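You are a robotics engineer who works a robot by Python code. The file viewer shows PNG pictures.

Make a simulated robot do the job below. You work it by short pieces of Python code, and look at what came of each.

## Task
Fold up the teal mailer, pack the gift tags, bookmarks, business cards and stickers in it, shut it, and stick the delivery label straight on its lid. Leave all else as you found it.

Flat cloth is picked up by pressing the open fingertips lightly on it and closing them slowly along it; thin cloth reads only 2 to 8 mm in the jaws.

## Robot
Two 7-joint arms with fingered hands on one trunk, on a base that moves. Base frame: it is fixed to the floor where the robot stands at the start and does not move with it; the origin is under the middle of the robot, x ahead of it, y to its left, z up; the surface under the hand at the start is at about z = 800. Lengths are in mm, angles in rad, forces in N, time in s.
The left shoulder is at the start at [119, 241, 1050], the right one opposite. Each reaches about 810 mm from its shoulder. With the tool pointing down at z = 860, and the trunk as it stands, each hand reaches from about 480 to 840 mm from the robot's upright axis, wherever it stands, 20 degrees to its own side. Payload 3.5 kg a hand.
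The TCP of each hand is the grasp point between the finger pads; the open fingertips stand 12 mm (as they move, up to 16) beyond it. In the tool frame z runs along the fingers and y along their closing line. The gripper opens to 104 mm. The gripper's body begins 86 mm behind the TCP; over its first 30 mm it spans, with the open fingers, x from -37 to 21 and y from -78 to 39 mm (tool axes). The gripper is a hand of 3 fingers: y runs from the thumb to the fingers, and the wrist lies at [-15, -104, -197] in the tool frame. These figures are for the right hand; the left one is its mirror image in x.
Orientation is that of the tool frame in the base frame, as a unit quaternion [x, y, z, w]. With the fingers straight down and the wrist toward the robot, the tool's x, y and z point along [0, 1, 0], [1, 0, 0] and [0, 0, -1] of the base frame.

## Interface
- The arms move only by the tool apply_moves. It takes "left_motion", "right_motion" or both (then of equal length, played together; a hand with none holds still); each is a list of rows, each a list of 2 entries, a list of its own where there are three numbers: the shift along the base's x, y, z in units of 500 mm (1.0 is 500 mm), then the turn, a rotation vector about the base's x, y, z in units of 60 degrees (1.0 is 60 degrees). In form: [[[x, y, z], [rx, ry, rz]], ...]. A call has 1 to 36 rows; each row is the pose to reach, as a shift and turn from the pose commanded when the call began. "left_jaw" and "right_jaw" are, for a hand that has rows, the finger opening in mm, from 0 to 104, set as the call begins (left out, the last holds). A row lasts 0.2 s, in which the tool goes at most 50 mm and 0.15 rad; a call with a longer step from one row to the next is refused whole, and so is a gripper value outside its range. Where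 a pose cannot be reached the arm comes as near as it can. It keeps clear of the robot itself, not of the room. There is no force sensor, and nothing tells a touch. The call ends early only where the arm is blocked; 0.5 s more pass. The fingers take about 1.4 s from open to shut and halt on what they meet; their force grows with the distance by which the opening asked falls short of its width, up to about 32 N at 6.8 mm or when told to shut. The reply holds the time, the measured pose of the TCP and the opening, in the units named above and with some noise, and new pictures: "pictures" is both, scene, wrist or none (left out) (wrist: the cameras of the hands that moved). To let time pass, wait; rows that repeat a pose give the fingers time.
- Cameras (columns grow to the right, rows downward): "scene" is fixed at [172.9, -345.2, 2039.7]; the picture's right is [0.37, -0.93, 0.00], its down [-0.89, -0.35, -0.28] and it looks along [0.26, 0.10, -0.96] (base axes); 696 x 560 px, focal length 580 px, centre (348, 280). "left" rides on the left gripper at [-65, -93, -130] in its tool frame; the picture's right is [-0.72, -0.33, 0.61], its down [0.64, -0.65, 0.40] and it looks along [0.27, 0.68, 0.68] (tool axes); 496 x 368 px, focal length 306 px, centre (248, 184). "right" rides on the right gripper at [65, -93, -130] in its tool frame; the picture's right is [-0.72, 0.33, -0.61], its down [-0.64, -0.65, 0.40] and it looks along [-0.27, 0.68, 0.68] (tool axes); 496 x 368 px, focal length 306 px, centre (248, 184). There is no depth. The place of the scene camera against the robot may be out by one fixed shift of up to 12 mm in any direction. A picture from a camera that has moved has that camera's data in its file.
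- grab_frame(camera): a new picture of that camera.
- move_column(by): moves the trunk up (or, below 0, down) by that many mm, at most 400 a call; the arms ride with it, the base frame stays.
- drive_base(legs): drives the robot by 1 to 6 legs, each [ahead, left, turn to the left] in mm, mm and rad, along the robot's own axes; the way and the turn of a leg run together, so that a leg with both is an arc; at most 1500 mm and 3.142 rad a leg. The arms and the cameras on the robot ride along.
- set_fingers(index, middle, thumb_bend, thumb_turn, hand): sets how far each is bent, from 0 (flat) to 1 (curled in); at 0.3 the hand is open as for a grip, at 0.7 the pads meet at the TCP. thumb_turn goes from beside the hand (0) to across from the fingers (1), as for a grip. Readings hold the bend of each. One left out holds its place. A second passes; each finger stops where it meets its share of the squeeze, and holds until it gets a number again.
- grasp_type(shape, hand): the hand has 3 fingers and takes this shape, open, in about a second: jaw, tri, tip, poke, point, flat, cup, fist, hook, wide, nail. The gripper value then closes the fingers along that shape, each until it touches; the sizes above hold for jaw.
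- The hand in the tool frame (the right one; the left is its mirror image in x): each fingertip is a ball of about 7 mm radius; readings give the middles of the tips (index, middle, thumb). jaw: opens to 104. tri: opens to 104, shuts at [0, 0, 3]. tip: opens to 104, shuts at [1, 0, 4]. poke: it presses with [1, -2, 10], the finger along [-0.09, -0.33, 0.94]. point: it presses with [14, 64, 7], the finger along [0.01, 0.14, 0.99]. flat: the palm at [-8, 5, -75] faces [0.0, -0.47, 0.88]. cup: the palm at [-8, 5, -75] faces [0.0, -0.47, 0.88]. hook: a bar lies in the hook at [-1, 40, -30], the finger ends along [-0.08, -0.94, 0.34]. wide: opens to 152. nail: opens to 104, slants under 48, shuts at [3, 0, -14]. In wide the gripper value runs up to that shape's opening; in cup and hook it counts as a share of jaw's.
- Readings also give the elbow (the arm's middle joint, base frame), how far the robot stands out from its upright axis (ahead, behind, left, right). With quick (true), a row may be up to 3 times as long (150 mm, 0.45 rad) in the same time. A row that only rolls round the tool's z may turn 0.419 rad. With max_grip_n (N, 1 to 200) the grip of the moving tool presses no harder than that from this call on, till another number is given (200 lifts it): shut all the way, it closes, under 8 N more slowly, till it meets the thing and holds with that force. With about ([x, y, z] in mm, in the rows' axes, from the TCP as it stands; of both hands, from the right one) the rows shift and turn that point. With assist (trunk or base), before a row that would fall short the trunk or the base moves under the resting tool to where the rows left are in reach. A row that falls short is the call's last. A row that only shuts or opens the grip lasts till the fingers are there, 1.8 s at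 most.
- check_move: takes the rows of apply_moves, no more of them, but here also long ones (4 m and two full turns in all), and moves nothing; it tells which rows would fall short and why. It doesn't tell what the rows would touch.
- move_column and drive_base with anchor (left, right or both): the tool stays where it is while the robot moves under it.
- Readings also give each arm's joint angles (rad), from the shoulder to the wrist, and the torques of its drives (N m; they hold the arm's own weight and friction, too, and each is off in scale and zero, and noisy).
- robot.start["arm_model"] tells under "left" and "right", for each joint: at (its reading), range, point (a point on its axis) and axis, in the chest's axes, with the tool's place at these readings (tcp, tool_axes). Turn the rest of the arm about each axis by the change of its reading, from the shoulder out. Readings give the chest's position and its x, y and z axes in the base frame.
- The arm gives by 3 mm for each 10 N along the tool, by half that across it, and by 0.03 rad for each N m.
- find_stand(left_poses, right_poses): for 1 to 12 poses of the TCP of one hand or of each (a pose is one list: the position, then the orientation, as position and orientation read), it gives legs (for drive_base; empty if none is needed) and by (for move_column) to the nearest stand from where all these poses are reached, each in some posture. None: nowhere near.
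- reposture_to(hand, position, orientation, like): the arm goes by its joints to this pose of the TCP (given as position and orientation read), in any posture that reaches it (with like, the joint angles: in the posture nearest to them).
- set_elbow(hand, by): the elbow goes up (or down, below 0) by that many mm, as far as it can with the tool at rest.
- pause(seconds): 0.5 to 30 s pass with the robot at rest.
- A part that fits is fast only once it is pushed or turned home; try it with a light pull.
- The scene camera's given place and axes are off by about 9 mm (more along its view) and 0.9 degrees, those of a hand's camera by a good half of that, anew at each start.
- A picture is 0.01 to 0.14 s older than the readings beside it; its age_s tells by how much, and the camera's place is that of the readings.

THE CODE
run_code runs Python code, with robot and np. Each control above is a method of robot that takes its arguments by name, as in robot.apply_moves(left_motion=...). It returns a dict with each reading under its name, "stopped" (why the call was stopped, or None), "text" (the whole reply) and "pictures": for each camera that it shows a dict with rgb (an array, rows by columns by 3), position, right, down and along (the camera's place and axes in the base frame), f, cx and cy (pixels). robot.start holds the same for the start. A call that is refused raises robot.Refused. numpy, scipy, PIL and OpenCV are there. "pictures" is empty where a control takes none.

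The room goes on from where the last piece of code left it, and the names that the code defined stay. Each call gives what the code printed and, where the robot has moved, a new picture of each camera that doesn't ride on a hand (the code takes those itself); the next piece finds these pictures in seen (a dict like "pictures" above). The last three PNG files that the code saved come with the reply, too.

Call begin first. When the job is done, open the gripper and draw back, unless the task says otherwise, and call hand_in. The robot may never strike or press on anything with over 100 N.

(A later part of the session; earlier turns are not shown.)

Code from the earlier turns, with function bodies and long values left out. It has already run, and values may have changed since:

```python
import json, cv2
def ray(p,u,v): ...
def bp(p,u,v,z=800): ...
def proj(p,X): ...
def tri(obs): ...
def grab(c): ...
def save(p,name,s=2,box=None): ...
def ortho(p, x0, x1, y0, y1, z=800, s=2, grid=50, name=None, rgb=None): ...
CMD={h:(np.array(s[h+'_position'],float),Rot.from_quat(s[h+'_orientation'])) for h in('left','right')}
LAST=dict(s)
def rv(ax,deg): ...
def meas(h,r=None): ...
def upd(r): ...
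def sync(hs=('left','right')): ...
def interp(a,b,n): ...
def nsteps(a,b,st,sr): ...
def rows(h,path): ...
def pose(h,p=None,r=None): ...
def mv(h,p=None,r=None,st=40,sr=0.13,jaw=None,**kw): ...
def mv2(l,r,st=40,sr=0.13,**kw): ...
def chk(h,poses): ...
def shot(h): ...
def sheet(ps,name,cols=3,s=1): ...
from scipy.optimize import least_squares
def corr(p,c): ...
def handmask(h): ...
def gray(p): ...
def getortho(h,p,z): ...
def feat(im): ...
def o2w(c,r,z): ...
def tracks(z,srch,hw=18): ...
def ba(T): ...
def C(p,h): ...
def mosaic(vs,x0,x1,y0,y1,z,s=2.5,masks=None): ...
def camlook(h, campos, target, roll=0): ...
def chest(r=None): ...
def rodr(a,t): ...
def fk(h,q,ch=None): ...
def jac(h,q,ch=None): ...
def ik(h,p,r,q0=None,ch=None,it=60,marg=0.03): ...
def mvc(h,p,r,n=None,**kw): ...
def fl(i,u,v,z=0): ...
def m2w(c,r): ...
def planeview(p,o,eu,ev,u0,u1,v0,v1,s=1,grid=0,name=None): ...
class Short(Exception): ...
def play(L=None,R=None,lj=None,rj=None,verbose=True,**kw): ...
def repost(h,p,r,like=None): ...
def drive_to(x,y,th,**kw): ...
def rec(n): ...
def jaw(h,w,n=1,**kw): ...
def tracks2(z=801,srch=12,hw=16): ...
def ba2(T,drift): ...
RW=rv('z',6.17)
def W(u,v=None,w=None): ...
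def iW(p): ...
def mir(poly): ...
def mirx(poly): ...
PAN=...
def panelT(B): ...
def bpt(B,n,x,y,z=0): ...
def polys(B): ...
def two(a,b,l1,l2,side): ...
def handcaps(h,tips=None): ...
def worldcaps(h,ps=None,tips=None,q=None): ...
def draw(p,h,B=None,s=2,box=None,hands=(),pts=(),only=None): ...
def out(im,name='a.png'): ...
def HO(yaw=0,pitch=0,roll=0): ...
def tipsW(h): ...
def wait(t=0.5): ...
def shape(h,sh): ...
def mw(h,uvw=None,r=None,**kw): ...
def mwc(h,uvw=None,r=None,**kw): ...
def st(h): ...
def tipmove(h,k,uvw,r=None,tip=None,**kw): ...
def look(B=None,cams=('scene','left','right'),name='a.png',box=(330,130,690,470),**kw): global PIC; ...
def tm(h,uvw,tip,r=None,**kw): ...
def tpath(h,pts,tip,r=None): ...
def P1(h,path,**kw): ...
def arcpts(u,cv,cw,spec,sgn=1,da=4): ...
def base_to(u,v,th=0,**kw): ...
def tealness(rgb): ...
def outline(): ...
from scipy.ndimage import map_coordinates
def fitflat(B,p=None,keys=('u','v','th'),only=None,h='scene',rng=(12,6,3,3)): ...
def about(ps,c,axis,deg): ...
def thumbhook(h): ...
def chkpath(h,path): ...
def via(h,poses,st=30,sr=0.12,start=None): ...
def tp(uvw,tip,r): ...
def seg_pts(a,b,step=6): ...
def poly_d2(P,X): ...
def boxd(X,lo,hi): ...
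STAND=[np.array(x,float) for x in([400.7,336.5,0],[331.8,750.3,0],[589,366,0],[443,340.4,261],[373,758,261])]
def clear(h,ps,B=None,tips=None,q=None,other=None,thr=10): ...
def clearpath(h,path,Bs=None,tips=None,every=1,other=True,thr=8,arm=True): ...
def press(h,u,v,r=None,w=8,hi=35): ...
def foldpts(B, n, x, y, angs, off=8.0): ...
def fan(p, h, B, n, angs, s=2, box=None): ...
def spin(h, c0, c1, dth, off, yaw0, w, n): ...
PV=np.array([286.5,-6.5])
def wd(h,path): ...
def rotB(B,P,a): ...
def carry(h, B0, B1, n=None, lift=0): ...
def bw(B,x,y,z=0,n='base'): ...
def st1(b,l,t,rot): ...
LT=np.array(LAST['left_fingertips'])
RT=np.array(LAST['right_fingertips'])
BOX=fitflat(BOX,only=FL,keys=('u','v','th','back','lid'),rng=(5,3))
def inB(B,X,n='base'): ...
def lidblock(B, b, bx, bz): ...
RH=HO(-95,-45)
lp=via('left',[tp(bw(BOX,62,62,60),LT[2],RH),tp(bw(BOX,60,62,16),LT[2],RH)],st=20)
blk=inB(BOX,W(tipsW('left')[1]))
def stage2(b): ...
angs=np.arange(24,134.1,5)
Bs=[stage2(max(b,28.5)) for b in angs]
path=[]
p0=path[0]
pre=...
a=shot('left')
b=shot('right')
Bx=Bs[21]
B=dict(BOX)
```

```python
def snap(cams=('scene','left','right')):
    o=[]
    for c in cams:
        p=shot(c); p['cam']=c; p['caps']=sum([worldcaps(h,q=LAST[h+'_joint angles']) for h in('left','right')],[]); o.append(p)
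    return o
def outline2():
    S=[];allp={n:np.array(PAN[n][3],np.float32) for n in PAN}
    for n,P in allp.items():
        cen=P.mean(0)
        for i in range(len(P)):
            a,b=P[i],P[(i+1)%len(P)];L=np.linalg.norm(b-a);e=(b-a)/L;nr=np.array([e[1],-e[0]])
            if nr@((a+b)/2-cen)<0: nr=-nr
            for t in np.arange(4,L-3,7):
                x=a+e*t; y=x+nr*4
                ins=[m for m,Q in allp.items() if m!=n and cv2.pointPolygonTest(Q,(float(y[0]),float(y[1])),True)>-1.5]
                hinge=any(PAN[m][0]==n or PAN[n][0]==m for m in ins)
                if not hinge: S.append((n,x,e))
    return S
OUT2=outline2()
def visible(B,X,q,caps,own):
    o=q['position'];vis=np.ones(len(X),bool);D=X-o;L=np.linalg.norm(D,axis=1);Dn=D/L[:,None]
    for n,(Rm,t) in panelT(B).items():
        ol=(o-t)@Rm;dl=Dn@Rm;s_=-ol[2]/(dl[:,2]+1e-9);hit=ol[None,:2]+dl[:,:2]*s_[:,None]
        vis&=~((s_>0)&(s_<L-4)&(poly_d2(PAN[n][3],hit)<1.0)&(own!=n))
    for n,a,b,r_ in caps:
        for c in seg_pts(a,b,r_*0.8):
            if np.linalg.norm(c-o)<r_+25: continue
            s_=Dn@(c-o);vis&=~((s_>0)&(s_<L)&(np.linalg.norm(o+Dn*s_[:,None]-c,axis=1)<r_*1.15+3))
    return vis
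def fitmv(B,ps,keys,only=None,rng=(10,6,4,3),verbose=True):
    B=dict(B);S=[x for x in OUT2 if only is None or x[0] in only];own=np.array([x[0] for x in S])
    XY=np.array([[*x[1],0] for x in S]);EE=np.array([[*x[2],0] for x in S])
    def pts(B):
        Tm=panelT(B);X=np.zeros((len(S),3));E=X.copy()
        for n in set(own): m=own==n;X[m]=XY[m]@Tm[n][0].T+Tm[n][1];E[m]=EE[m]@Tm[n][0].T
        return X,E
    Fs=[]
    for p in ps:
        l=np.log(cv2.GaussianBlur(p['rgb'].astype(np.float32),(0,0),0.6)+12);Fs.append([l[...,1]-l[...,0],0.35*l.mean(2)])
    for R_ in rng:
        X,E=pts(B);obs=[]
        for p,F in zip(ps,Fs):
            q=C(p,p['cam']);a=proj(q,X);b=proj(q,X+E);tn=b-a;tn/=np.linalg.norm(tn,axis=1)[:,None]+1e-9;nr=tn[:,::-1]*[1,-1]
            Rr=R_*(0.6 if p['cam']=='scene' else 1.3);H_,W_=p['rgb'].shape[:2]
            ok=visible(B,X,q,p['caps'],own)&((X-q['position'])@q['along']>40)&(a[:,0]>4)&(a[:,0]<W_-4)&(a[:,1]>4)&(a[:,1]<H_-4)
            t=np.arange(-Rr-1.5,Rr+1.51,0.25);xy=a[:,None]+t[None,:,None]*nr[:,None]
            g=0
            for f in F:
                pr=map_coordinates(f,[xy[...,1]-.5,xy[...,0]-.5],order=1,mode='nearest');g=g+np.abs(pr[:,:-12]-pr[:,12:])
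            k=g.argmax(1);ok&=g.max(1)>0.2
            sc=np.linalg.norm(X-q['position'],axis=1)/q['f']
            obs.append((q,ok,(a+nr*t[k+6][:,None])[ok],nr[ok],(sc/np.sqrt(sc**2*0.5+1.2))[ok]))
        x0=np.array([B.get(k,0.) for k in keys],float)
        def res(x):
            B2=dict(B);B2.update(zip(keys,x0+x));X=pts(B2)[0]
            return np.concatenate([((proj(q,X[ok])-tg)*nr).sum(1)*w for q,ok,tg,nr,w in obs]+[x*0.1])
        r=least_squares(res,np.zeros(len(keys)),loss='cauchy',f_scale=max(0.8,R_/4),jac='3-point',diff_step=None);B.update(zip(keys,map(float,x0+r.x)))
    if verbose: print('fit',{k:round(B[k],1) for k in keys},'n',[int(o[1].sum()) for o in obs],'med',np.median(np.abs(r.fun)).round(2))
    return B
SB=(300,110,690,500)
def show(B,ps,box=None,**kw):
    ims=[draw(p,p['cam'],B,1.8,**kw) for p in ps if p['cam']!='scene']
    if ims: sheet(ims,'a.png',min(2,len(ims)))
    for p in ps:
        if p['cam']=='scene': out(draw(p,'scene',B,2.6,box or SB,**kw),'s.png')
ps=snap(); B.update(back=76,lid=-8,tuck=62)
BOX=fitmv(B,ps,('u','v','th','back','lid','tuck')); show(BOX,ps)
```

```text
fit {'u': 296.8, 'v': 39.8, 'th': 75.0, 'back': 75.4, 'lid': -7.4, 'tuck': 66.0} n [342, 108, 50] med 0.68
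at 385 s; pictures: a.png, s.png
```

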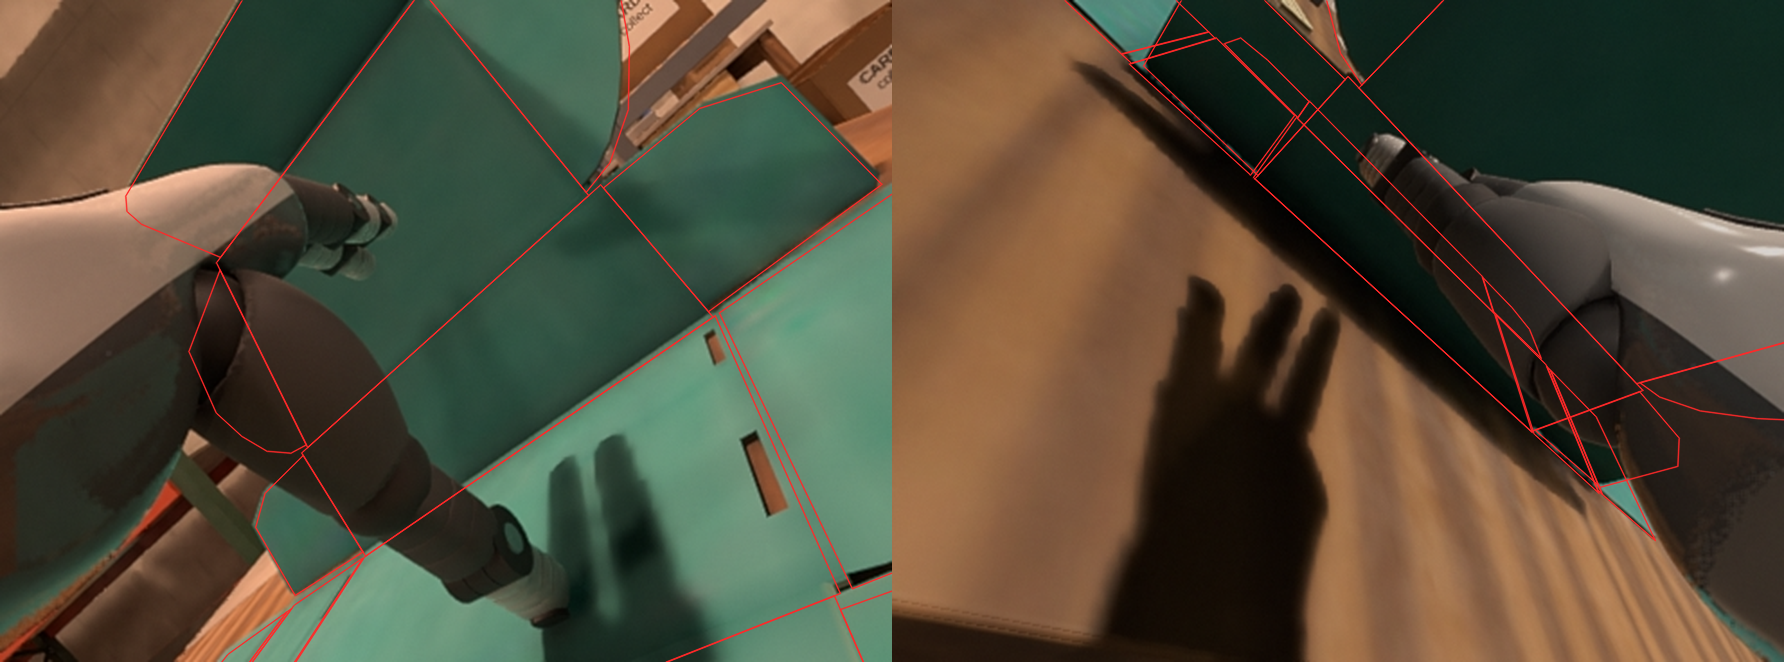

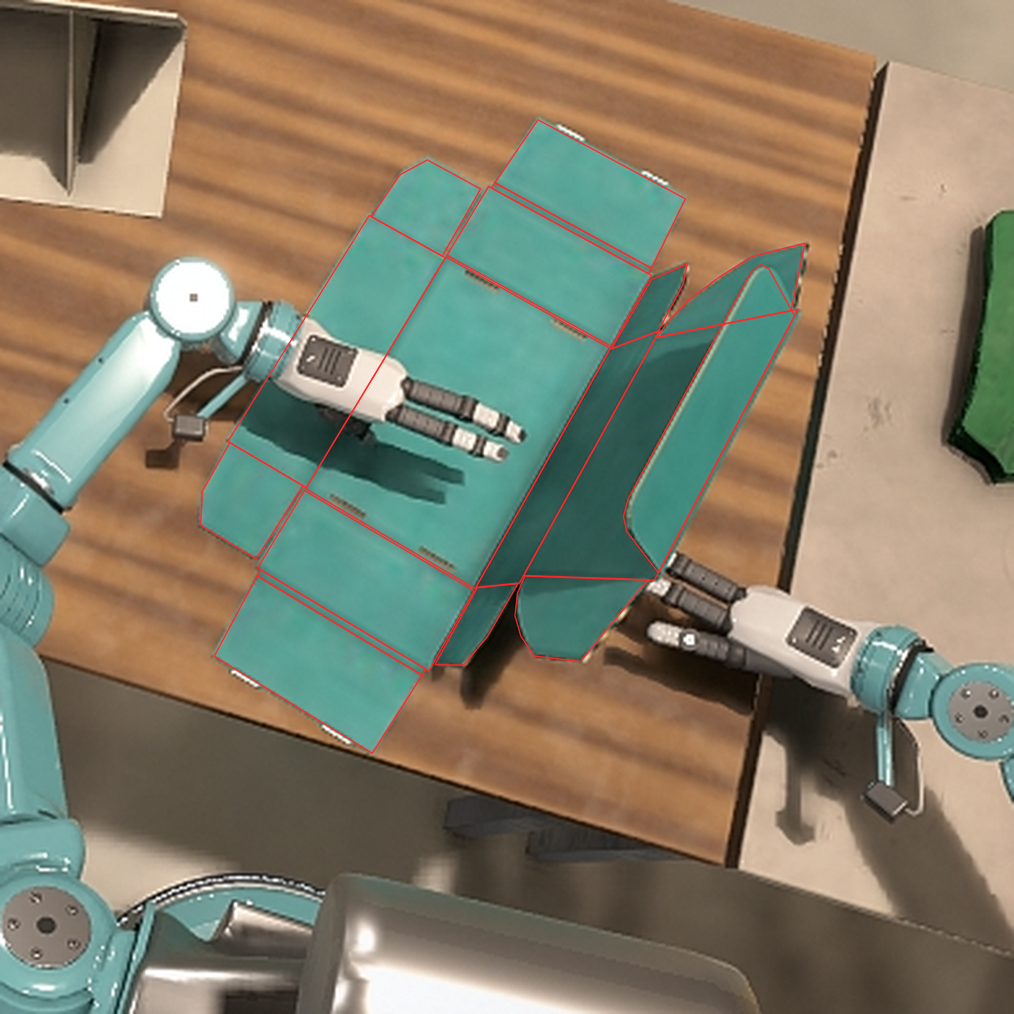

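```python
tcur=np.array(LAST['left_fingertips'][2]); tw=iW(CMD['left'][0]+CMD['left'][1].apply(LT[2]))
tm('left',tw,LT[2],HO(-95,-53),sr=0.04); st('left'); print(LAST['left_joint angles'])
blk=inB(BOX,W(tipsW('left')[1])); print(blk)
def push2(angs):
    o=[]
    for b in angs:
        B=stage2(b); r_=HO(73,-20+10*np.clip((b-60)/70,0,1)); o.append((bpt(B,'back',-143,42,-8.5)-r_.apply(RT[1]),r_))
    return o
angs=np.linspace(72,141,16); path=push2(angs); print(stage2(131)['lid'])
P1('right',via('right',[path[0]],st=15)+path[1:]); st('right'); st('left')
pk=snap(('left','right')); Bk=fitmv(stage2(131),pk,('back','lid'),rng=(8,5,3))
P1('right',path[-2::-1]); mv('right',CMD['right'][0]+RW.apply(rv('z',72).apply([-50,0,10])),verbose=False)
ps=snap(); B=dict(BOX);B.update(back=87,lid=-15)
BOX=fitmv(B,ps,('u','v','th','back','lid','tuck')); show(BOX,ps)
```

```text
left W [250.2  79.7  57.2] err [2.1 3.4 6. ] tips [[236.5, 38.1, 134.4], [256.3, 27.7, 130.7], [254.1, 113.0, 10.7]] w 129.4
[1.166, 0.49, -0.747, 1.091, 2.377, -1.335, -1.497]
[-22.1  36.  129.9]
-41.46526389826073
right [ 535.7 -599.2  810. ] err [ 3.5 -2.2  1.5] roterr [ 2.4 -0.6 -0.3] w 0.1
right W [209.2 -82.6  10. ] err [ 3.2 -2.5  1.5] tips [[224.3, 4.5, 55.3], [249.6, 9.4, 51.5], [184.2, -27.0, 68.1]] w 0.1
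left W [250.   80.1  56.7] err [1.8 3.9 5.5] tips [[236.6, 39.2, 134.3], [257.5, 28.8, 135.3], [252.9, 111.4, 11.1]] w 128.4
fit {'back': 129.2, 'lid': -39.2} n [92, 45] med 1.28
right [ 523.4 -661.   803.1] err [ 0.7 -1.1 -1.9] roterr [0.6 0.1 0. ] w 0.1
fit {'u': 299.2, 'v': 44.7, 'th': 76.2, 'back': 86.8, 'lid': -18.0, 'tuck': 63.4} n [344, 109, 48] med 0.75
at 395 s; pictures: scene, a.png, s.png
```

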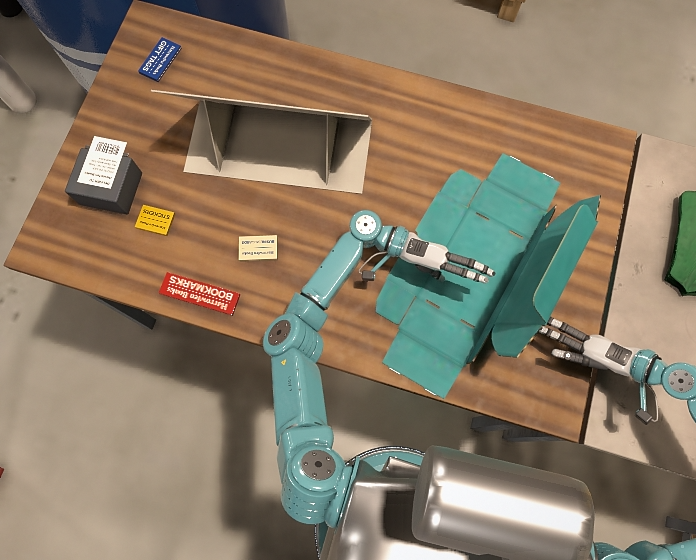

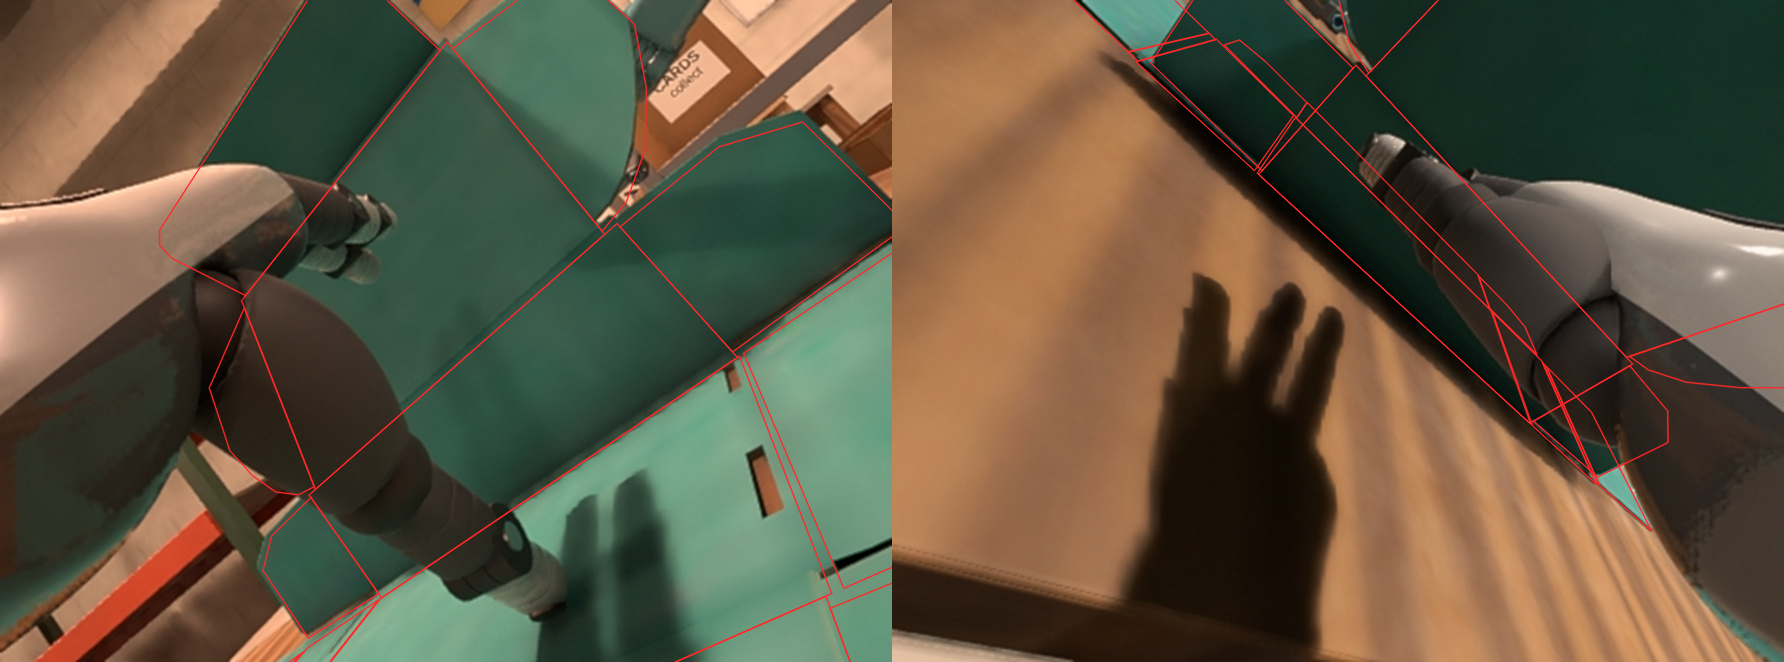

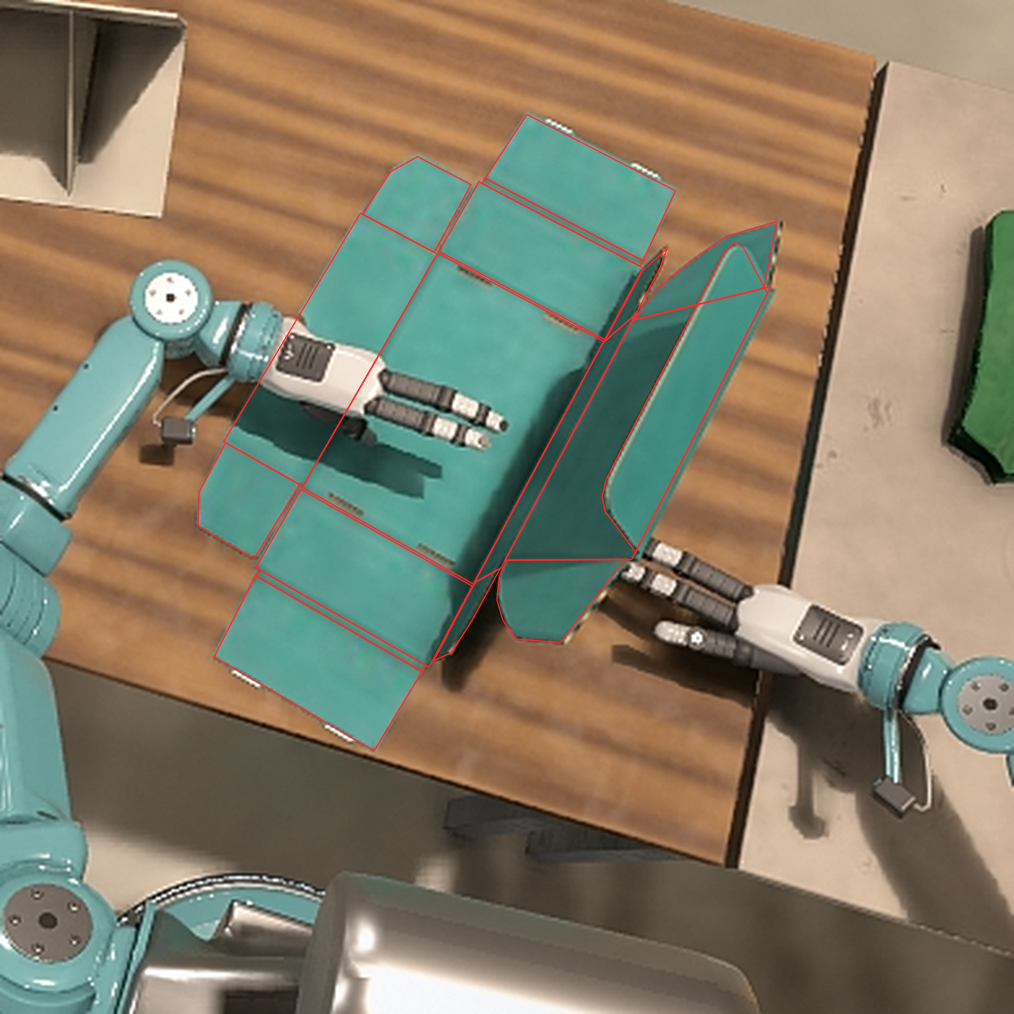

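```python
BOX['w']=1.5
mv('right',CMD['right'][0]+RW.apply(rv('z',72).apply([-70,0,60])),verbose=False)
tm('left',tw+[0,15,70],LT[2],HO(-95,-35),st=20)
shape('left','jaw'); jaw('left',0); 
mwc('right',[20,-260,200],HO(30,0),verbose=False); shape('right','jaw'); jaw('right',0)
ps=snap(); BOX=fitmv(BOX,ps,('u','v','th','back','lid','tuck'),rng=(5,3))
PVb=(-42,10); PV=bw(BOX,*PVb)[:2]; th0=BOX['th']; dth=180-th0
lpose=(W(*PV,8),HO(th0-180,-22))
rpose=(bpt(BOX,'base',-63,160,32),HO(th0-120,0))
lpre=via('left',[(lpose[0]+[0,0,70],lpose[1]),(lpose[0]+[0,0,12],lpose[1])],st=25)
rpre=via('right',[(bpt(BOX,'base',-15,260,130),rpose[1]),(bpt(BOX,'base',-40,165,45),rpose[1]),rpose],st=25)
aa=np.linspace(0,dth,30)[1:]
larc=[about(lpose,W(*PV,0),'z',a) for a in aa]; rarc=[about(rpose,W(*PV,0),'z',a) for a in aa]; Bs=[rotB(BOX,PV,a) for a in aa]
print(wd('left',lpre+larc),wd('right',rpre+rarc),chkpath('left',lpre+larc),chkpath('right',rpre+rarc),Bs[-1])
clearpath('left',lpre,BOX,every=2,thr=15); clearpath('right',rpre,BOX,every=2,thr=15,other=worldcaps('left',lpose,q=ik('left',*lpose)[0]))
clearpath('left',larc,Bs,every=4,thr=15,other=None);clearpath('right',rarc,Bs,every=4,thr=15,other=None);
print(min(np.linalg.norm(iW(polys(B_)['iR'])[:,:2]-STAND[0][:2],axis=1).min() for B_ in Bs))
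```

```text
NOT MOVED right hand would fall short: row 7 (row 7: joint 4 at its end (1 is at the shoulder); short by 26.0 mm and 0.122 rad; the last pose is in reach with the trunk moved by -50.0 mm; with assist the robot looks for a place from which the rows are in reach)
right fingertips at the last pose, as now bent (base frame): [[438.0, -730.0, 1024.0], [459.0, -74
Traceback (most recent call last):
  File "code68", line 6, in <module>
    mwc('right',[20,-260,200],HO(30,0),verbose=False); shape('right','jaw'); jaw('right',0)
    ~~~^^^^^^^^^^^^^^^^^^^^^^^^^^^^^^^^^^^^^^^^^^^^^^
  File "code26", line 10, in mwc
    if x is None: raise Short()
                  ^^^^^^^^^^^^^
Short
at 402 s; pictures: scene
```

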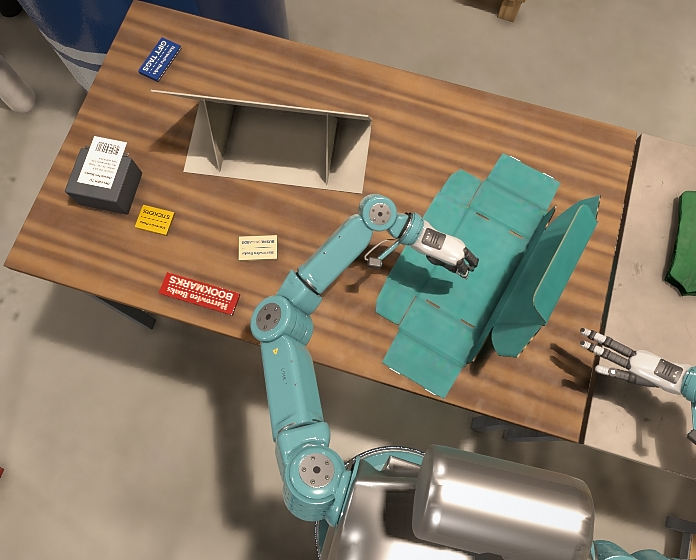

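```python
mwc('right',[120,-380,220],HO(60,0),verbose=False)
shape('left','wide'); jaw('left',150); wait(); print(LAST['left_fingertips']); LT=np.array(LAST['left_fingertips'])
ps=snap(); BOX=fitmv(BOX,ps,('u','v','th','back','lid','tuck'),rng=(5,3))
th0=BOX['th']; ptc=np.degrees(np.arctan2(LT[2,2]-LT[:2,2].max(),166)); print(ptc)
Rw=HO(th0-90-30,ptc); mid=(LT[2]+LT[:2].mean(0))/2
lp=via('left',[tp(bw(BOX,15,0,70)+[-30,30,0],mid,Rw),tp(bw(BOX,15,0,18),mid,Rw)],st=20)
print(chkpath('left',lp)); clearpath('left',lp,BOX,thr=20);
```

```text
[[-6.6, 81.4, -14.7], [10.9, 81.9, -12.0], [-0.3, -83.5, -14.7]]
fit {'u': 299.5, 'v': 44.6, 'th': 76.1, 'back': 86.7, 'lid': -18.4, 'tuck': 65.2} n [329, 63, 68] med 0.54
-0.9318371379460306
True
left clear: {'f1tip-base': (9.1, 12), 'thtip-base': (9.1, 12), 'f1tip-table': (11.3, 12), 'thtip-table': (11.3, 12), 'f0tip-base': (11.8, 12), 'f0tip-table': (14.0, 12)}
at 406 s; pictures: scene
```

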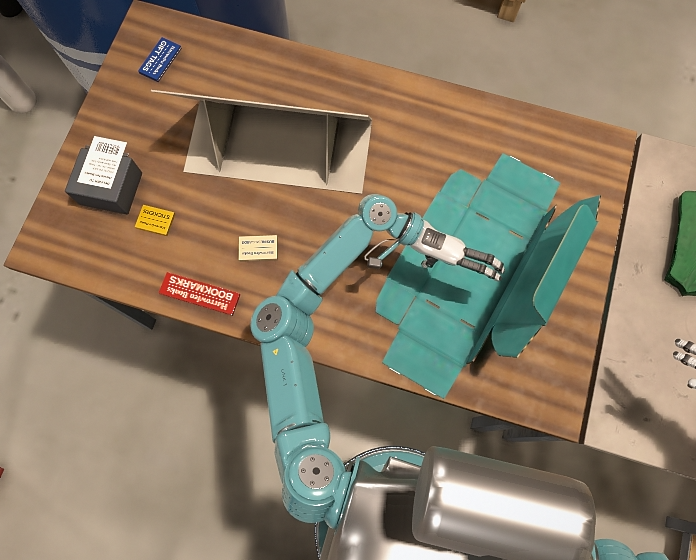

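```python
P1('left',lp); tm('left',bw(BOX,15,0,3),mid,st=4); st('left'); print(LAST['left_fingertips'])
B1=dict(BOX);B1.update(u=BOX['u']-35,v=BOX['v']-8,th=BOX['th']+20)
P1('left',carry('left',BOX,B1)); st('left')
ps=snap(); show(B1,ps)
```

```text
left [ 614.2 -450.8  806.8] err [ 0.1 -1.1  1.3] roterr [-0.1  0.  -0.2] w 151.0
left W [305.5  57.4  -4.5] err [ 2.3 -0.3  5. ] tips [[359.1, -3.8, 12.0], [372.6, 7.6, 10.9], [245.2, 115.6, 8.8]] w 151.9
[[-6.6, 81.4, -14.7], [10.9, 83.1, -13.5], [-0.2, -83.5, -15.2]]
left [ 577.3 -460.2  795.8] err [1.8 1.2 5.3] roterr [-0.  -0.  -0.5] w 151.6
left W [265.5  51.2  -4.2] err [2.  1.  5.3] tips [[336.7, 11.6, 11.9], [345.7, 26.9, 9.8], [189.4, 84.8, 8.9]] w 151.6
at 412 s; pictures: scene, a.png, s.png
```

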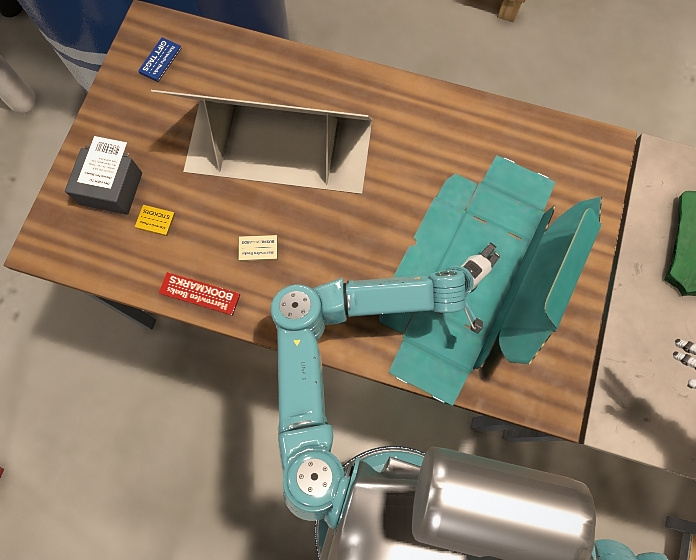

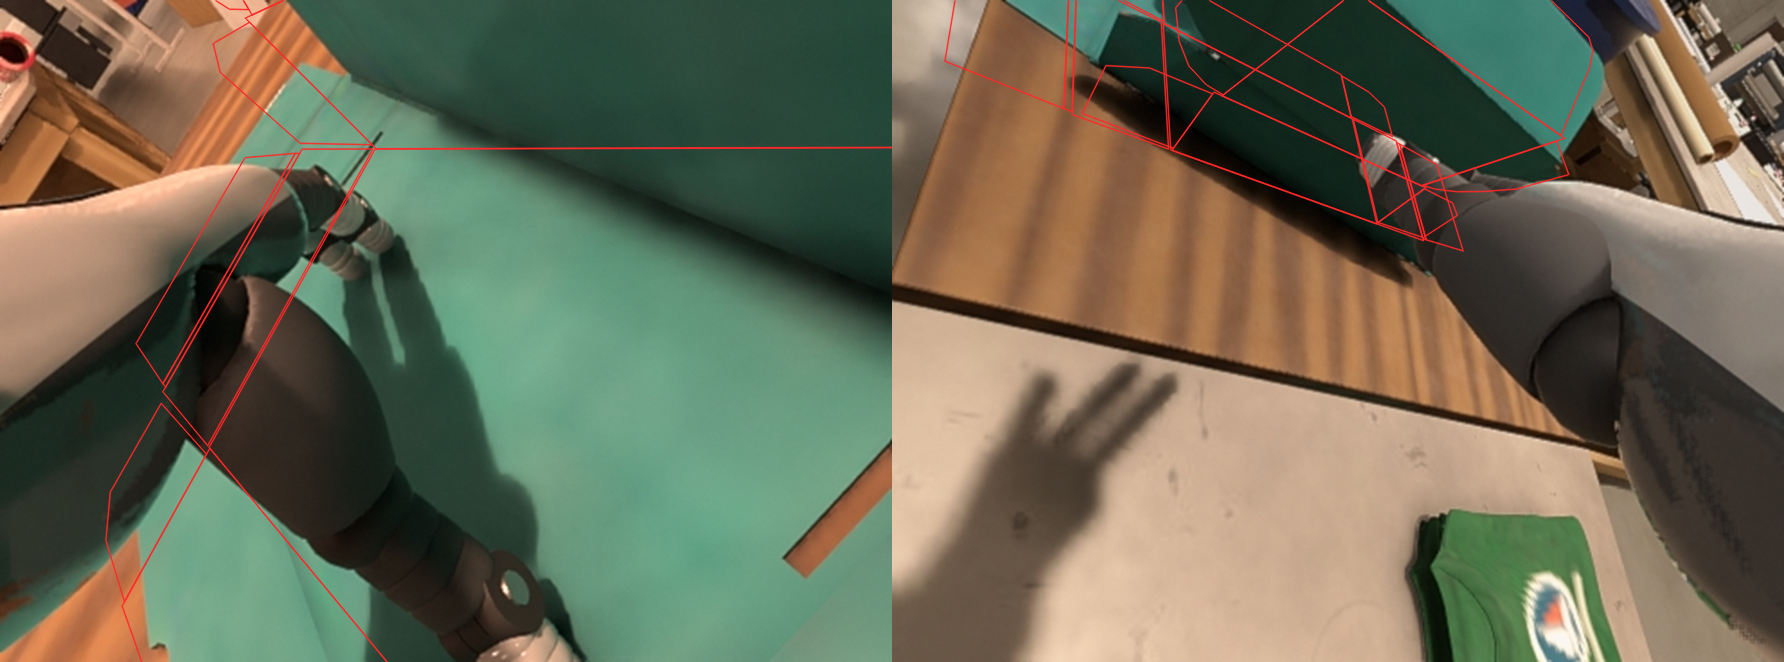

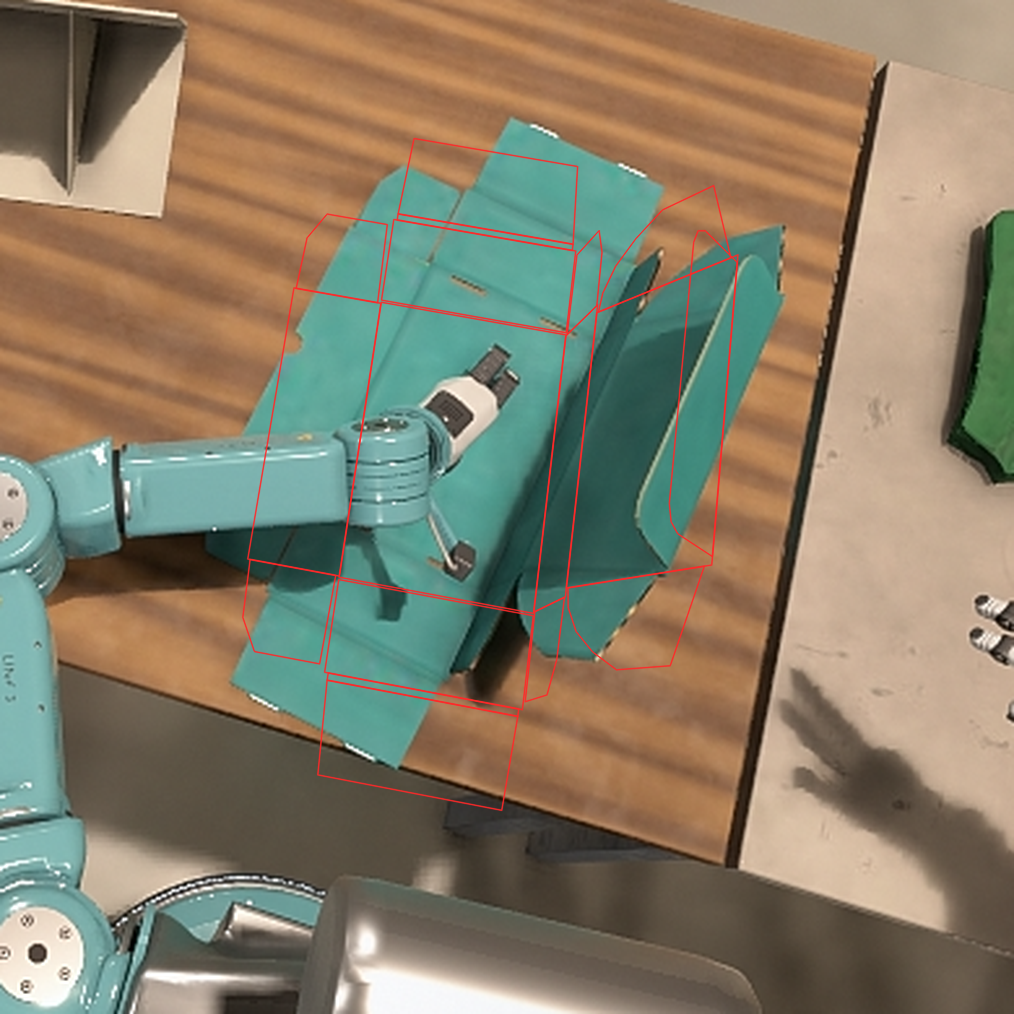

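```python
mw('left',iW(CMD['left'][0])+[-20,30,90],verbose=False)
shape('left','jaw'); jaw('left',0)
mwc('left',[150,220,130],HO(-60,0),verbose=False)
base_to(-400,0)
ps=snap(); B=dict(BOX);B.update(u=290,v=38,th=80); BOX=fitmv(B,ps,('u','v','th','back','lid','tuck'),rng=(14,8,5,3))
PV=bw(BOX,-25,-120)[:2]; print(PV)
l0=(bpt(BOX,'base',90,232,0)*[1,1,0]+[0,0,810],HO(-80,0))
aa=np.linspace(0,44,22)[1:]
larc=[(about(l0,W(*PV,0),'z',a)[0],HO(-80+a*0.3,0)) for a in aa]
l1=(l0[0]+bpt(BOX,'base',14,0)-bpt(BOX,'base',0,0),l0[1])
lpre=via('left',[(l1[0]+[0,0,50],l1[1]),(l1[0]+[0,0,10],l1[1])],st=25)
print(iW(l0[0]),iW(larc[-1][0]),wd('left',lpre+larc),chkpath('left',lpre+larc))
Bs=[rotB(BOX,PV,max(0,a-1)) for a in aa]; clearpath('left',larc,Bs,every=3,thr=25);
```

```text
drive None [-76.3, -582.9, 0.106] [531.0, 240.0, 581.0, 594.0]
base W [-397.5   -0.6    0. ] -0.09664737161327422
fit {'u': 290.2, 'v': 40.6, 'th': 79.5, 'back': 84.5, 'lid': -17.4, 'tuck': 61.3} n [358, 145, 95] med 0.64
[403.6  -6. ]
[ 78.5 171.4  10. ] [  46.5 -104.1   10. ] (318, 388) True
left clear: {'f1tip-iL': (-2.2, 20), 'f1tip-table': (-0.2, 0), 'f0tip-table': (0.1, 0), 'thtip-iL': (1.3, 18), 'f0tip-iL': (1.5, 0), 'thtip-table': (2.7, 0), 'f1tip-sL': (5.4, 12), 'f1tip-oL': (10.4, 9), 'thtip-sL': (15.6, 0), 'f1tip-eFL': (16.1, 3), 'thtip-oL': (21.0, 0), 'f0tip-sL': (22.4, 20)}
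at 422 s; pictures: scene
```

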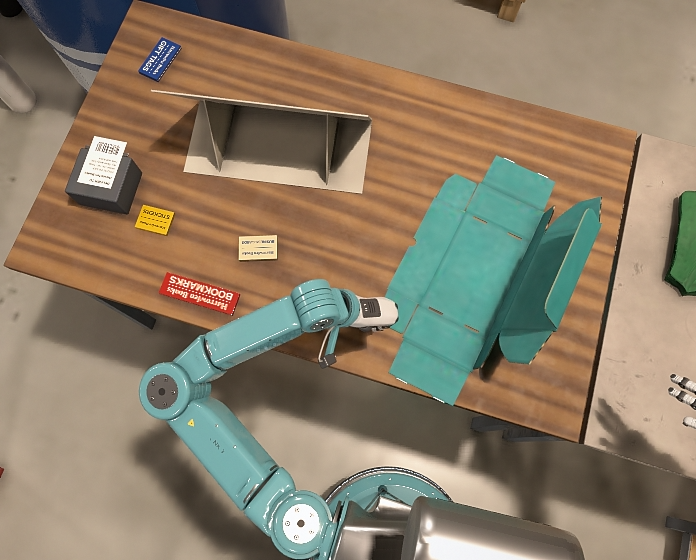

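```python
P1('left',lpre); P1('left',interp(lpre[-1],l1,2)); st('left')
P1('left',[l0]+larc[:10]); st('left')
ps=snap(('scene','left')); B=fitmv(Bs[9],ps,('u','v','th'),rng=(20,14,8,5,3)); show(B,ps)
```

```text
left [ 381.4 -349.   819.1] err [ 1.9 -2.2 -0.9] roterr [0.1 0.1 0.2] w 0.0
left [ 380.4 -348.2  811. ] err [ 0.9 -1.4  1. ] roterr [-0.   0.   0.2] w 0.0
left W [ 81.8 183.7  11. ] err [ 0.7 -1.5  1. ] tips [[76.3, 184.9, 8.6], [94.1, 183.0, 8.3], [83.4, 181.0, 11.2]] w 0.0
left [ 351.7 -494.   810.8] err [ 1.2 -1.6  0.8] roterr [ 0.2 -0.2  0. ] w 0.0
left W [37.6 41.8 10.8] err [ 1.  -1.7  0.8] tips [[32.0, 42.5, 8.4], [49.9, 42.5, 8.1], [40.5, 38.9, 11.9]] w 0.0
fit {'u': 277.6, 'v': -3.9, 'th': 99.6} n [336, 74] med 0.89
at 427 s; pictures: scene, a.png, s.png
```

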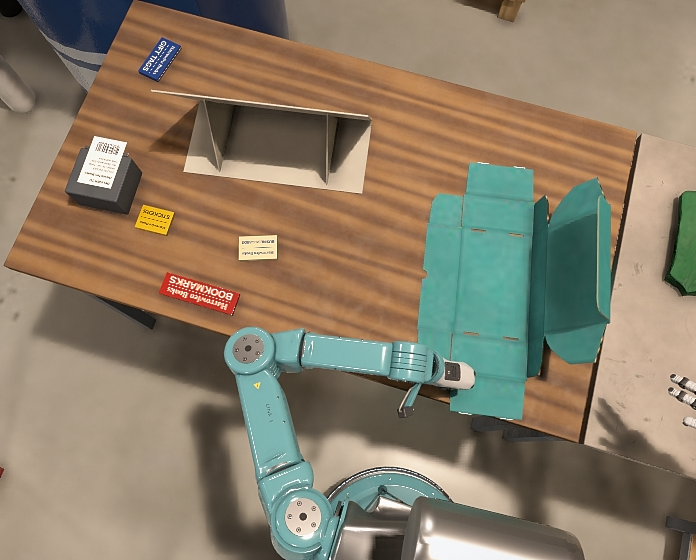

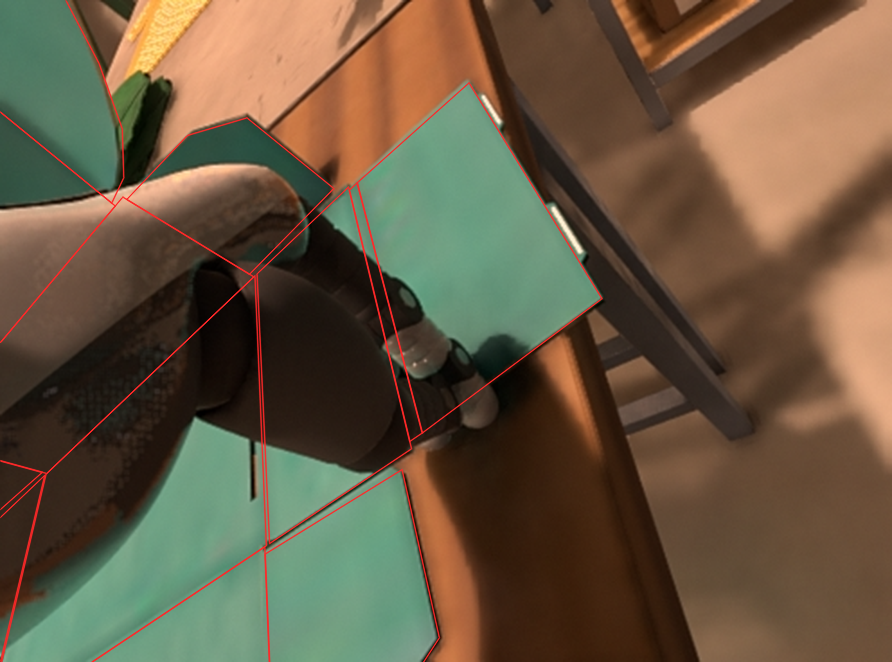

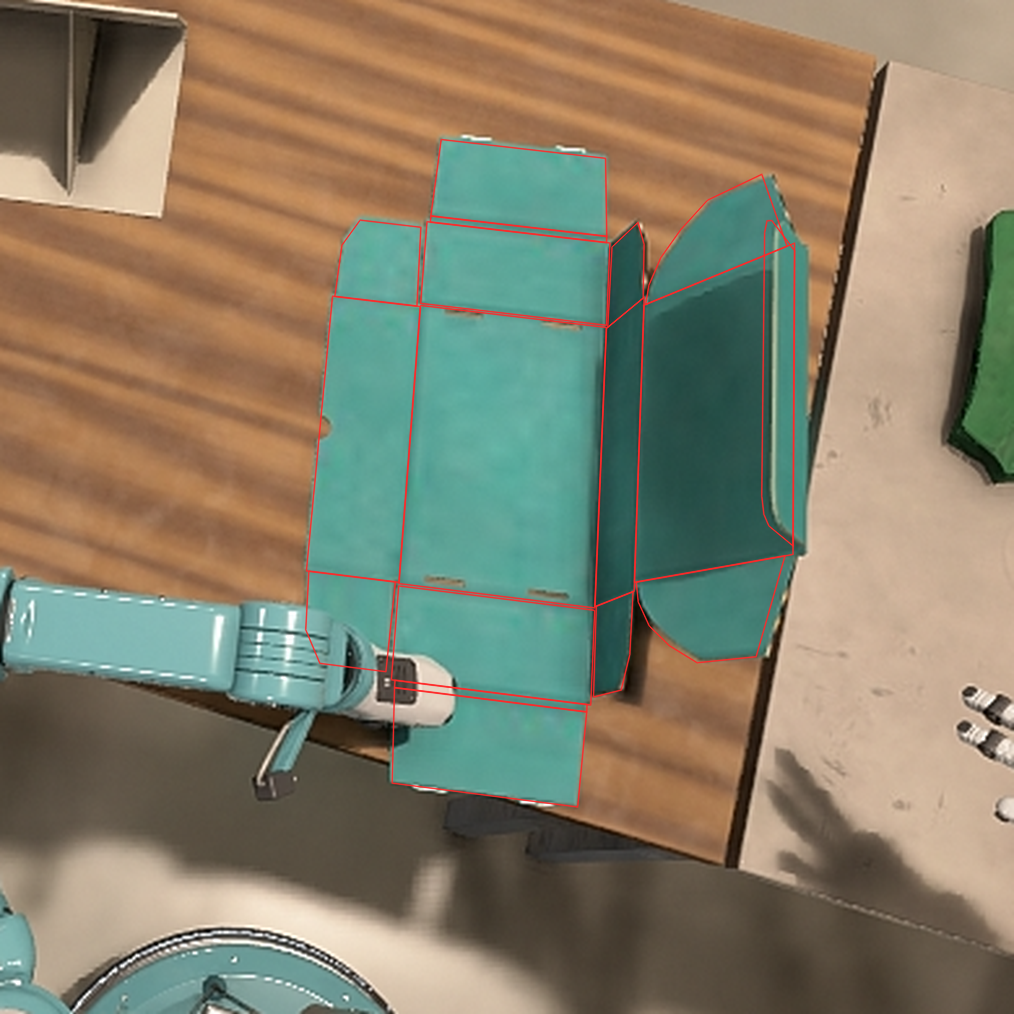

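```python
K6=('u','v','th','back','lid','tuck')
for i in range(4):
    ps=snap(); B=fitmv(B,ps,K6,rng=(8,5,3)); print(LAST['clock']); 
    if i<3: wait(20)
BOX=B
```

```text
fit {'u': 277.7, 'v': -2.8, 'th': 99.6, 'back': 82.5, 'lid': -17.1, 'tuck': 62.2} n [346, 73, 195] med 0.92
426.7
fit {'u': 277.9, 'v': -2.8, 'th': 99.6, 'back': 82.5, 'lid': -17.1, 'tuck': 62.3} n [346, 73, 196] med 0.91
446.7
fit {'u': 277.8, 'v': -2.8, 'th': 99.6, 'back': 82.4, 'lid': -16.8, 'tuck': 62.3} n [346, 73, 195] med 0.89
466.7
fit {'u': 277.9, 'v': -2.8, 'th': 99.6, 'back': 82.6, 'lid': -17.2, 'tuck': 62.3} n [347, 72, 196] med 0.89
486.7
at 487 s; pictures: scene
```

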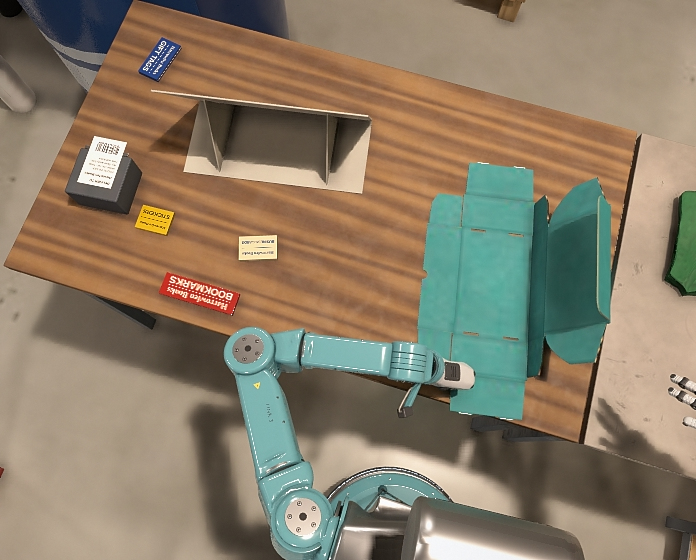

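```python
mw('left',[40,70,80],st=20,verbose=False); mwc('left',[150,150,130],HO(-75,-30),verbose=False)
jaw('left',104); upd(robot.set_fingers(index=0.14,middle=0.18,hand='left')); wait(); LT=np.array(LAST['left_fingertips']); print(LT)
RH=HO(-80,-54)
lp=via('left',[tp(bw(BOX,70,55,60),LT[2],RH),tp(bw(BOX,67,55,16),LT[2],RH)],st=20)
print(wd('left',lp),chkpath('left',lp)); clearpath('left',lp,BOX,every=2,thr=15)
P1('left',lp); tm('left',bw(BOX,67,55,1),LT[2],st=4); st('left'); print(LAST['left_joint angles'])
blk=inB(BOX,W(tipsW('left')[1])); print(blk,stage2(140)['lid'])
def push2(angs):
    o=[]
    for b in angs:
        B=stage2(b); r_=HO(84,-20+12*np.clip((b-60)/80,0,1)); o.append((bpt(B,'back',-143,50,-8.5)-r_.apply(RT[1]),r_))
    return o
angs=np.linspace(70,150,18); path=push2(angs); p0=path[0]
pre=via('right',[(p0[0]+RW.apply(rv('z',84).apply([-150,0,90])),p0[1]),(p0[0]+RW.apply(rv('z',84).apply([-60,0,10])),p0[1]),p0],st=25)
print(wd('right',pre+path),chkpath('right',pre+path)); clearpath('right',pre,BOX,thr=20); clearpath('right',path,[stage2(max(83,b-8*(b>110))) for b in angs],every=2,thr=15); print(clear('left',meas('left'),stage2(140),thr=20))
```

```text
[[ -8.1  81.2  -8.9]
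 [ 10.5  79.9  -1.7]
 [ -1.5 -59.9   2.2]]
(414, 501) True
left clear: {'thtip-base': (7.8, 10), 'thtip-table': (10.0, 10), 'thtip-front': (13.0, 10)}
left [ 537.4 -495.9  866.5] err [ 2.4 -1.3 -0.8] roterr [ 0.   0.1 -0.1] w 126.5
left W [221.3  23.6  59.3] err [1.5 2.2 7. ] tips [[220.6, -18.5, 129.7], [239.8, -20.2, 124.4], [215.7, 53.4, 13.5]] w 121.8
[1.093, 0.442, -0.754, 1.239, 2.293, -0.93, -1.433]
[-10.8  40.5 122.9] -48.306636095449704
(432, 566) True
right clear: {'f1tip-back': (14.1, 15), 'f0tip-back': (19.2, 15)}
right clear: {'f1tip-back': (-8.2, 10), 'f0tip-back': (-2.1, 10), 'f0tip-lid': (6.3, 10), 'f1tip-lid': (6.9, 10)}
{('f0tip', 'lid'): 5.4, ('f1tip', 'lid'): 0.8, ('thtip', 'table'): 6.0, ('thtip', 'base'): 3.8, ('thtip', 'front'): 11.2}
at 500 s; pictures: scene
```

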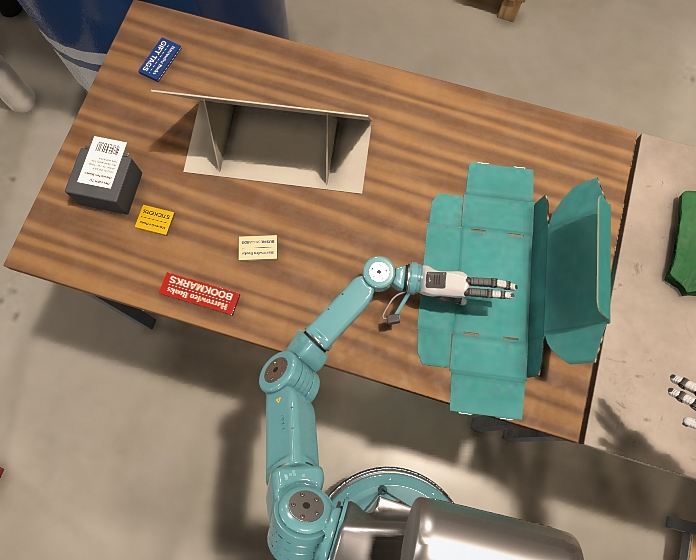

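```python
P1('right',pre); P1('right',path[1:-1]); print(angs[-2]); st('right'); st('left')
pk=snap(); Bk=fitmv(stage2(134),pk,('u','v','th','back','lid','tuck'),rng=(10,7,5,3)); show(Bk,pk)
```

```text
right [ 566.4 -727.   803.8] err [ 0.2 -0.1 -0.6] roterr [ 0.3 -0.1  0. ] w 0.1
right [ 546.2 -668.3  812.3] err [ 0.4 -5.9  2.8] roterr [ 1.9 -0.5 -0.7] w 0.1
145.29411764705884
right W [ 212.3 -152.4   12.3] err [-0.2 -5.9  2.8] tips [[211.1, -62.1, 53.5], [234.3, -53.5, 46.7], [177.4, -99.8, 68.0]] w 0.1
left W [221.2  24.8  57.7] err [1.4 3.3 5.4] tips [[220.5, -17.4, 128.1], [240.7, -20.0, 127.8], [215.1, 54.0, 12.3]] w 121.1
fit {'u': 278.5, 'v': -3.5, 'th': 99.5, 'back': 134.0, 'lid': -39.1, 'tuck': 62.6} n [318, 92, 50] med 0.69
at 508 s; pictures: scene, a.png, s.png
```

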